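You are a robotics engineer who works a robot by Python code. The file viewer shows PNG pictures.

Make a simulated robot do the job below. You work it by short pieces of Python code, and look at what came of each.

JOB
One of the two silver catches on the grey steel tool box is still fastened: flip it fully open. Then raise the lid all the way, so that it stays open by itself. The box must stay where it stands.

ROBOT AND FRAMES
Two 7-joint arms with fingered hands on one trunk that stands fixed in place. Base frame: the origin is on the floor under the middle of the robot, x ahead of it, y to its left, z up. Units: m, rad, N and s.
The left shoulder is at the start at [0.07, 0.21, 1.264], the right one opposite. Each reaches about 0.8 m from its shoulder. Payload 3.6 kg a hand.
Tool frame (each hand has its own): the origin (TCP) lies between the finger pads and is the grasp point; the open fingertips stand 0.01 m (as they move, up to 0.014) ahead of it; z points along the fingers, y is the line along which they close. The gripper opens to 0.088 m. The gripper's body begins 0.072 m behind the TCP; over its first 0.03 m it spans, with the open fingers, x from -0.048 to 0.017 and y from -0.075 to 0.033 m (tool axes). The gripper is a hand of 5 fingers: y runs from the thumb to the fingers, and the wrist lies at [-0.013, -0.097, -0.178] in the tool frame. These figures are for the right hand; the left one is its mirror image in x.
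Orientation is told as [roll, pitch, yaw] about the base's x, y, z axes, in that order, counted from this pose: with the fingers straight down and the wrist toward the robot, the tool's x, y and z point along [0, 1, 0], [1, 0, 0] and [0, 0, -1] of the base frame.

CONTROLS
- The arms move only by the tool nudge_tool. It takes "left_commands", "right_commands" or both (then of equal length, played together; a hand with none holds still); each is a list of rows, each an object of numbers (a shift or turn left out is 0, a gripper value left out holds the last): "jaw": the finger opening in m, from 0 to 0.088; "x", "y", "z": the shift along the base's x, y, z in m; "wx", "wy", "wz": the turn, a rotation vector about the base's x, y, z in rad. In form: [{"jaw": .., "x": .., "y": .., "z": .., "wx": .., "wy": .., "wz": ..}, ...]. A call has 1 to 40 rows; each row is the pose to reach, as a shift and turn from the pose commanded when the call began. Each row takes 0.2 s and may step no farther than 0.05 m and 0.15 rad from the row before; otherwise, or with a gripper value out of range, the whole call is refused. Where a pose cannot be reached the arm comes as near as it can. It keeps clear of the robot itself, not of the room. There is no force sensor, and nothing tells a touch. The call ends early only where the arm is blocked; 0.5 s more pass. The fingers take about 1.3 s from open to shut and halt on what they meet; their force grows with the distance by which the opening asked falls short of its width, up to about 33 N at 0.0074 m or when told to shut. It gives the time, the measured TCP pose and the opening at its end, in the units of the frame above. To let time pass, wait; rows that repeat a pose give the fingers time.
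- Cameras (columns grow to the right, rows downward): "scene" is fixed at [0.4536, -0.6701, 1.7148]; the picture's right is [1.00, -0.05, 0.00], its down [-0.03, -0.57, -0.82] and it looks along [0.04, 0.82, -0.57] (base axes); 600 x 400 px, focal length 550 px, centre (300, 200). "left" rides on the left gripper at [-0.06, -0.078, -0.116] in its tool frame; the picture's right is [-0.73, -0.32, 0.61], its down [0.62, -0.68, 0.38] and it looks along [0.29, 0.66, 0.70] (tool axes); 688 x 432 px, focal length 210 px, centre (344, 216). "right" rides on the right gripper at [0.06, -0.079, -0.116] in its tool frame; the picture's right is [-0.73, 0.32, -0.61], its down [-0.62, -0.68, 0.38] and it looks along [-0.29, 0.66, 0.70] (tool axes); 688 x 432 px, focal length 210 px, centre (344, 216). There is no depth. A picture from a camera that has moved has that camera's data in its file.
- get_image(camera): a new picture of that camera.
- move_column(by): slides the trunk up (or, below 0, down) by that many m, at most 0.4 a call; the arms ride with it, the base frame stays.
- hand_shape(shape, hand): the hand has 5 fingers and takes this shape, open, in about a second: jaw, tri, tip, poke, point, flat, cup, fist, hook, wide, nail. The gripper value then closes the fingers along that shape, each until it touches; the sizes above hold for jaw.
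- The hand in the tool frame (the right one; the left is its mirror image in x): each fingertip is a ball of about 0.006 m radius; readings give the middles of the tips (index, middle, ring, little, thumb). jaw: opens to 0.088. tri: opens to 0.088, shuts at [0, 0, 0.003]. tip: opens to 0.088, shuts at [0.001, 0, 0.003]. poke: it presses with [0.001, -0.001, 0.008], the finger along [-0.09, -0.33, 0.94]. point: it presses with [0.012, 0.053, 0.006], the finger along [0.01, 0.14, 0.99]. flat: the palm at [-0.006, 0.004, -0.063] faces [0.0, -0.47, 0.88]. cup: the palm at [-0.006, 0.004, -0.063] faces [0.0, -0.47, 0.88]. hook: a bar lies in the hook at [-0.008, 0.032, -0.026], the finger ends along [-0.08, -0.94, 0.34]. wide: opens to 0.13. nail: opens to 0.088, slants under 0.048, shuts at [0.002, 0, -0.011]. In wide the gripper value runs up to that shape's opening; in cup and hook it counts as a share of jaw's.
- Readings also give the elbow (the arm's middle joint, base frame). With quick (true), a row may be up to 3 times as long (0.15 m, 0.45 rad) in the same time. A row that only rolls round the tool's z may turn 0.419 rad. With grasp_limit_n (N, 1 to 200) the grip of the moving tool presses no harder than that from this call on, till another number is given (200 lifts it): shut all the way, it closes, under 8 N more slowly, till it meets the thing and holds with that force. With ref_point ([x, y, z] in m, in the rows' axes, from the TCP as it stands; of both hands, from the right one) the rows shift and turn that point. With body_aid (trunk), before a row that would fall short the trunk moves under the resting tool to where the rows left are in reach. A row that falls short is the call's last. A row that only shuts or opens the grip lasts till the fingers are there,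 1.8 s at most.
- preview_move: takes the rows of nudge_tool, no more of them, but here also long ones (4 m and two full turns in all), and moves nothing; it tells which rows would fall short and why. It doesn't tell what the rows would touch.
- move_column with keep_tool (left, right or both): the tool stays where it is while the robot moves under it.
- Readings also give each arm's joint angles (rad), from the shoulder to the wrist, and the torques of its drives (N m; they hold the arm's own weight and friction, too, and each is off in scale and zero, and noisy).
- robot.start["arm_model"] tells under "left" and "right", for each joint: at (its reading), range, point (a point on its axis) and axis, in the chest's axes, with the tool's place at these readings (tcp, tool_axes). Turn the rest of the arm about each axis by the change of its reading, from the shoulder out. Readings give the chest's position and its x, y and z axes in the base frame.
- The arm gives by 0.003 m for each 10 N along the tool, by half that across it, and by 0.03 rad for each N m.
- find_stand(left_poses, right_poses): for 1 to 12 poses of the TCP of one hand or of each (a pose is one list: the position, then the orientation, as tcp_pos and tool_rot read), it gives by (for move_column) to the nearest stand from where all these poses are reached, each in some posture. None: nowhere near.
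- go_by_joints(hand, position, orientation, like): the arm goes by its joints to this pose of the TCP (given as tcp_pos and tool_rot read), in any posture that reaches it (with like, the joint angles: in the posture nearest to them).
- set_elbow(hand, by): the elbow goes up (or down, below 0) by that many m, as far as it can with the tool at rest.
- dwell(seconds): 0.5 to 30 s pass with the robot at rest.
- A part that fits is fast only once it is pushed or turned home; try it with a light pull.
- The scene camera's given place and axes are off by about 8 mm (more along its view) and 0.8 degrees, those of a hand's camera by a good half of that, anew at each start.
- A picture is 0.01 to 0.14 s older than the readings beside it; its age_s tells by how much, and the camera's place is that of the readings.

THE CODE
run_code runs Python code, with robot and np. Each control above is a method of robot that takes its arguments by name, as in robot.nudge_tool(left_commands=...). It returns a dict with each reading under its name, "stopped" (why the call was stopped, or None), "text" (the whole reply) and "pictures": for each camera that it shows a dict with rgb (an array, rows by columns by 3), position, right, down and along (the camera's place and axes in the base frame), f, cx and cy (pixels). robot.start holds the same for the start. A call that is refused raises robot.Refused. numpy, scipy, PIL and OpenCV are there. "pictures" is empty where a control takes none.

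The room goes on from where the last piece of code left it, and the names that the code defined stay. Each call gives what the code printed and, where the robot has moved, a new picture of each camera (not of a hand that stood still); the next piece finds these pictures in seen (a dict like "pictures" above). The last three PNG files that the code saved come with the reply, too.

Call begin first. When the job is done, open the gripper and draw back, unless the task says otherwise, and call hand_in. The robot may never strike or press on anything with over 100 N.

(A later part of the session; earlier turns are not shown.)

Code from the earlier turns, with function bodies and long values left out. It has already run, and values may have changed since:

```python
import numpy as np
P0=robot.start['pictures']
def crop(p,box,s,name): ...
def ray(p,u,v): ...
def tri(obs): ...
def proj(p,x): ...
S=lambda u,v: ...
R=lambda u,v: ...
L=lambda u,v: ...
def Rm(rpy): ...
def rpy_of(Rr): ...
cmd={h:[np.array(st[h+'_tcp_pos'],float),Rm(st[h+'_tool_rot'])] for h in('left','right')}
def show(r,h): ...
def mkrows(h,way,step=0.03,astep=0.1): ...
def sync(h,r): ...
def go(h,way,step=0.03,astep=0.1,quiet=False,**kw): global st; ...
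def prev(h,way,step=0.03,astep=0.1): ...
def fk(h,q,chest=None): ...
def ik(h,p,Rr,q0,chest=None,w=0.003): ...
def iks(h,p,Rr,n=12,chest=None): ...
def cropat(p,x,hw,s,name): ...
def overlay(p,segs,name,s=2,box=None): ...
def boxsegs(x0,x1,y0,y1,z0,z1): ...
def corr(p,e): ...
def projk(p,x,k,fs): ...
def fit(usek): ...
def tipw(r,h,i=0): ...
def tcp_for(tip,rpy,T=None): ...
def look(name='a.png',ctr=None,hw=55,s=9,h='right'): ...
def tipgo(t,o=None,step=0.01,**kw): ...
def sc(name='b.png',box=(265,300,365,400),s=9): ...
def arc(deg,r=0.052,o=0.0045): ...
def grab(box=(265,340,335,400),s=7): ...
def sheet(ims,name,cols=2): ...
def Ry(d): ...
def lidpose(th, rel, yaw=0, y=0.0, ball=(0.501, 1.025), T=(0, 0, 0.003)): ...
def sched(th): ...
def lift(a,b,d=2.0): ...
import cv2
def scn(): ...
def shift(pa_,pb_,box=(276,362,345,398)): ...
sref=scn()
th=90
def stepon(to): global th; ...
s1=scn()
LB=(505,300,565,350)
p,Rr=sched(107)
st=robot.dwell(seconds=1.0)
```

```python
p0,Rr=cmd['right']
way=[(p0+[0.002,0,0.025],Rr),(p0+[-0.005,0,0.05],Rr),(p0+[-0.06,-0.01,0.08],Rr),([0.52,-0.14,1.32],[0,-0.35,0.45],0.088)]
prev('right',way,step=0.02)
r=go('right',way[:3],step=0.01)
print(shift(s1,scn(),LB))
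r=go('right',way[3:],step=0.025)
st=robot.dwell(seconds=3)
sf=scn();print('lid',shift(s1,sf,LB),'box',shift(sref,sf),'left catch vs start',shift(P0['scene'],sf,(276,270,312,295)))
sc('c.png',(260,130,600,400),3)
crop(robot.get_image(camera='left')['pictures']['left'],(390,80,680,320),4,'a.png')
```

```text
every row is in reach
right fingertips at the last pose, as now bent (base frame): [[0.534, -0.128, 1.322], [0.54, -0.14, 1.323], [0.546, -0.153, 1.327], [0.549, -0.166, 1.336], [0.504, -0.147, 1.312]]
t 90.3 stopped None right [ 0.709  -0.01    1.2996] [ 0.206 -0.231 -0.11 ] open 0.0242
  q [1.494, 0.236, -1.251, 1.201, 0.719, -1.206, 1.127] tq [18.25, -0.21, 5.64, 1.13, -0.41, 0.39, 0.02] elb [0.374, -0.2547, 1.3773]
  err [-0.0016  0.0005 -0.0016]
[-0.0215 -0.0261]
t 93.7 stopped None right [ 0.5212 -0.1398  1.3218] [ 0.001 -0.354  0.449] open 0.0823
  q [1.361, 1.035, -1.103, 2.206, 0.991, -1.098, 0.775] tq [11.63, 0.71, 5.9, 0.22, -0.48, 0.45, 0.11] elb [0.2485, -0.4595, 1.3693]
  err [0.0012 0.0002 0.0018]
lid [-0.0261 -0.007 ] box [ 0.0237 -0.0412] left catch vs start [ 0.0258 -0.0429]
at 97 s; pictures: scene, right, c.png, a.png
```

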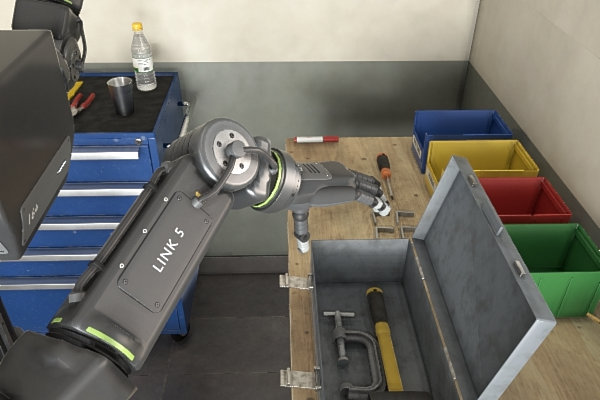

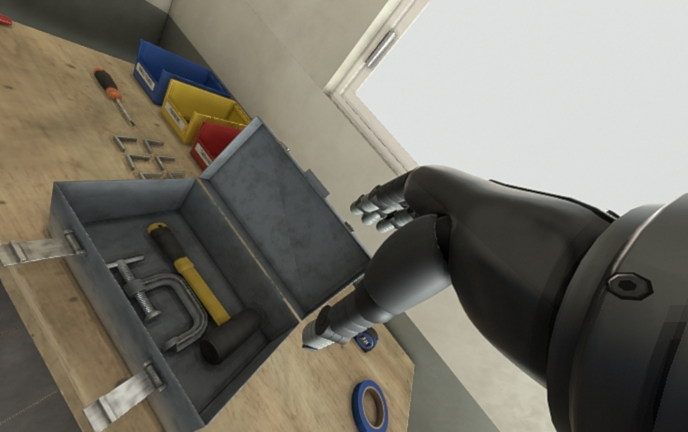

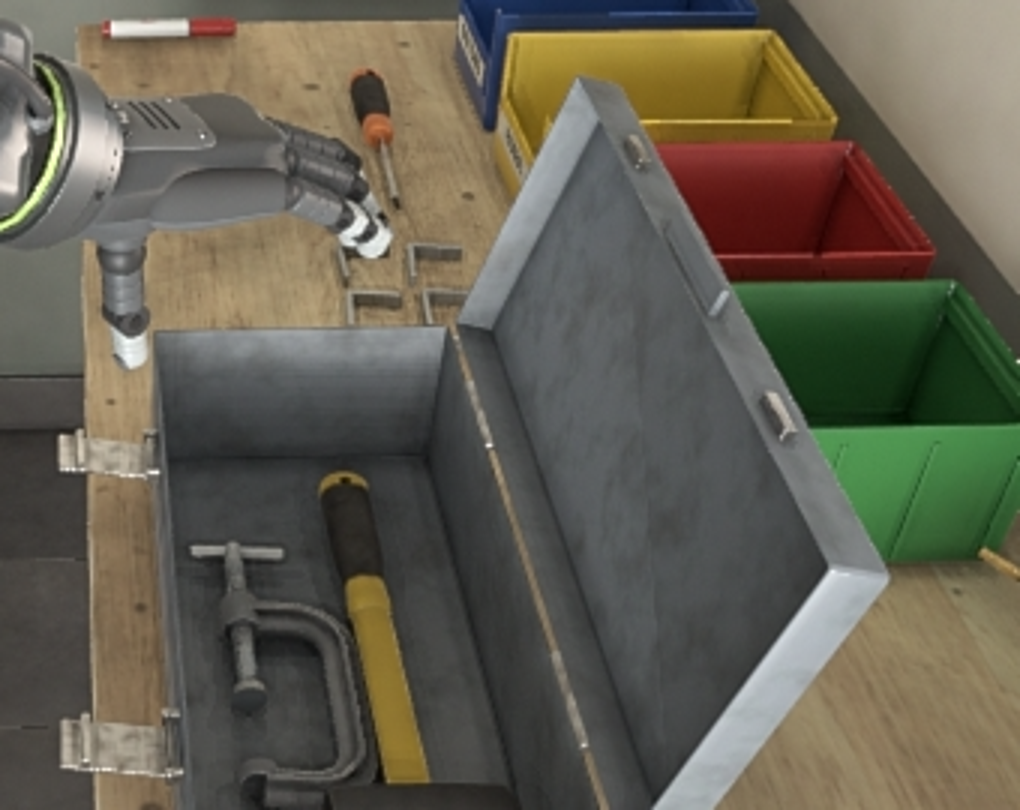

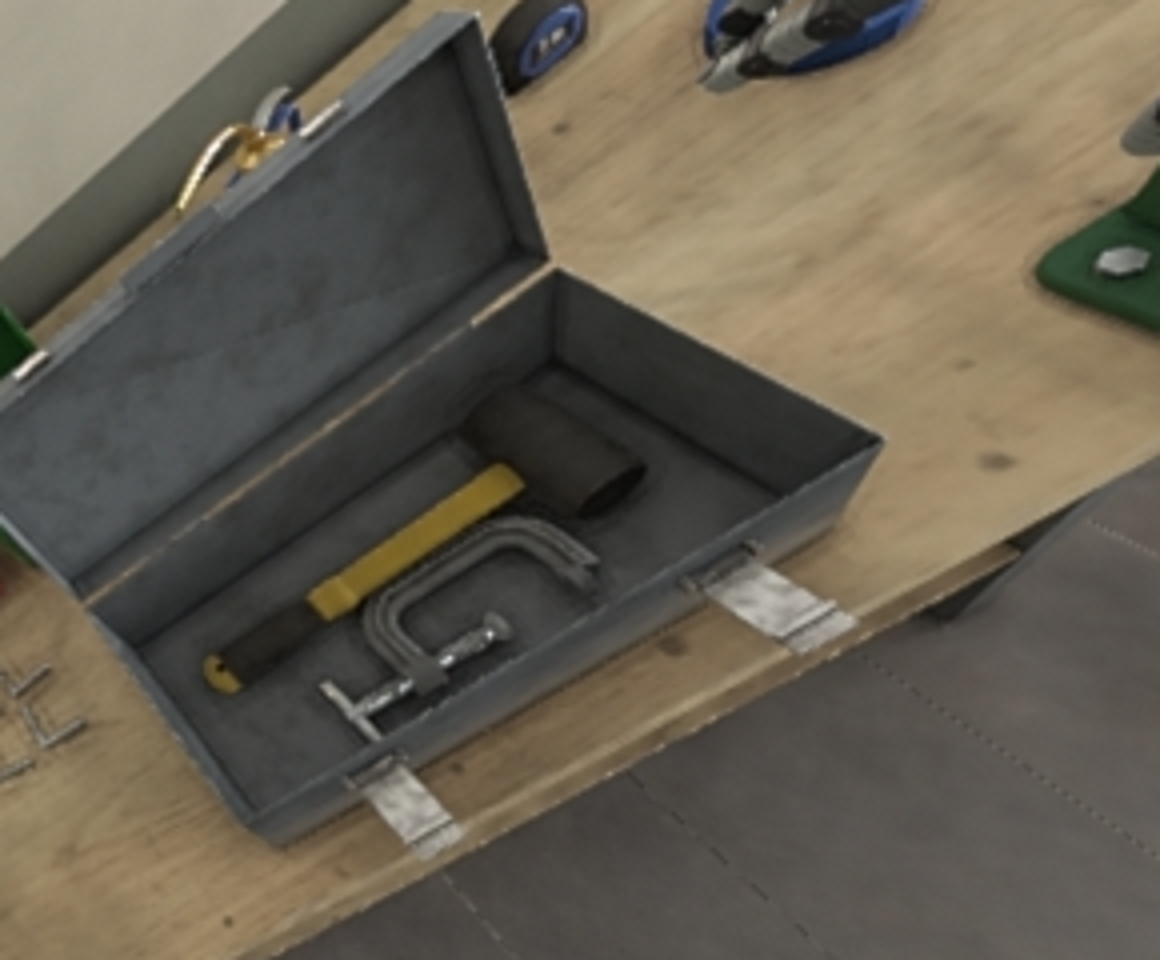

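Request:
hand_in()

```text
Handed in.
```

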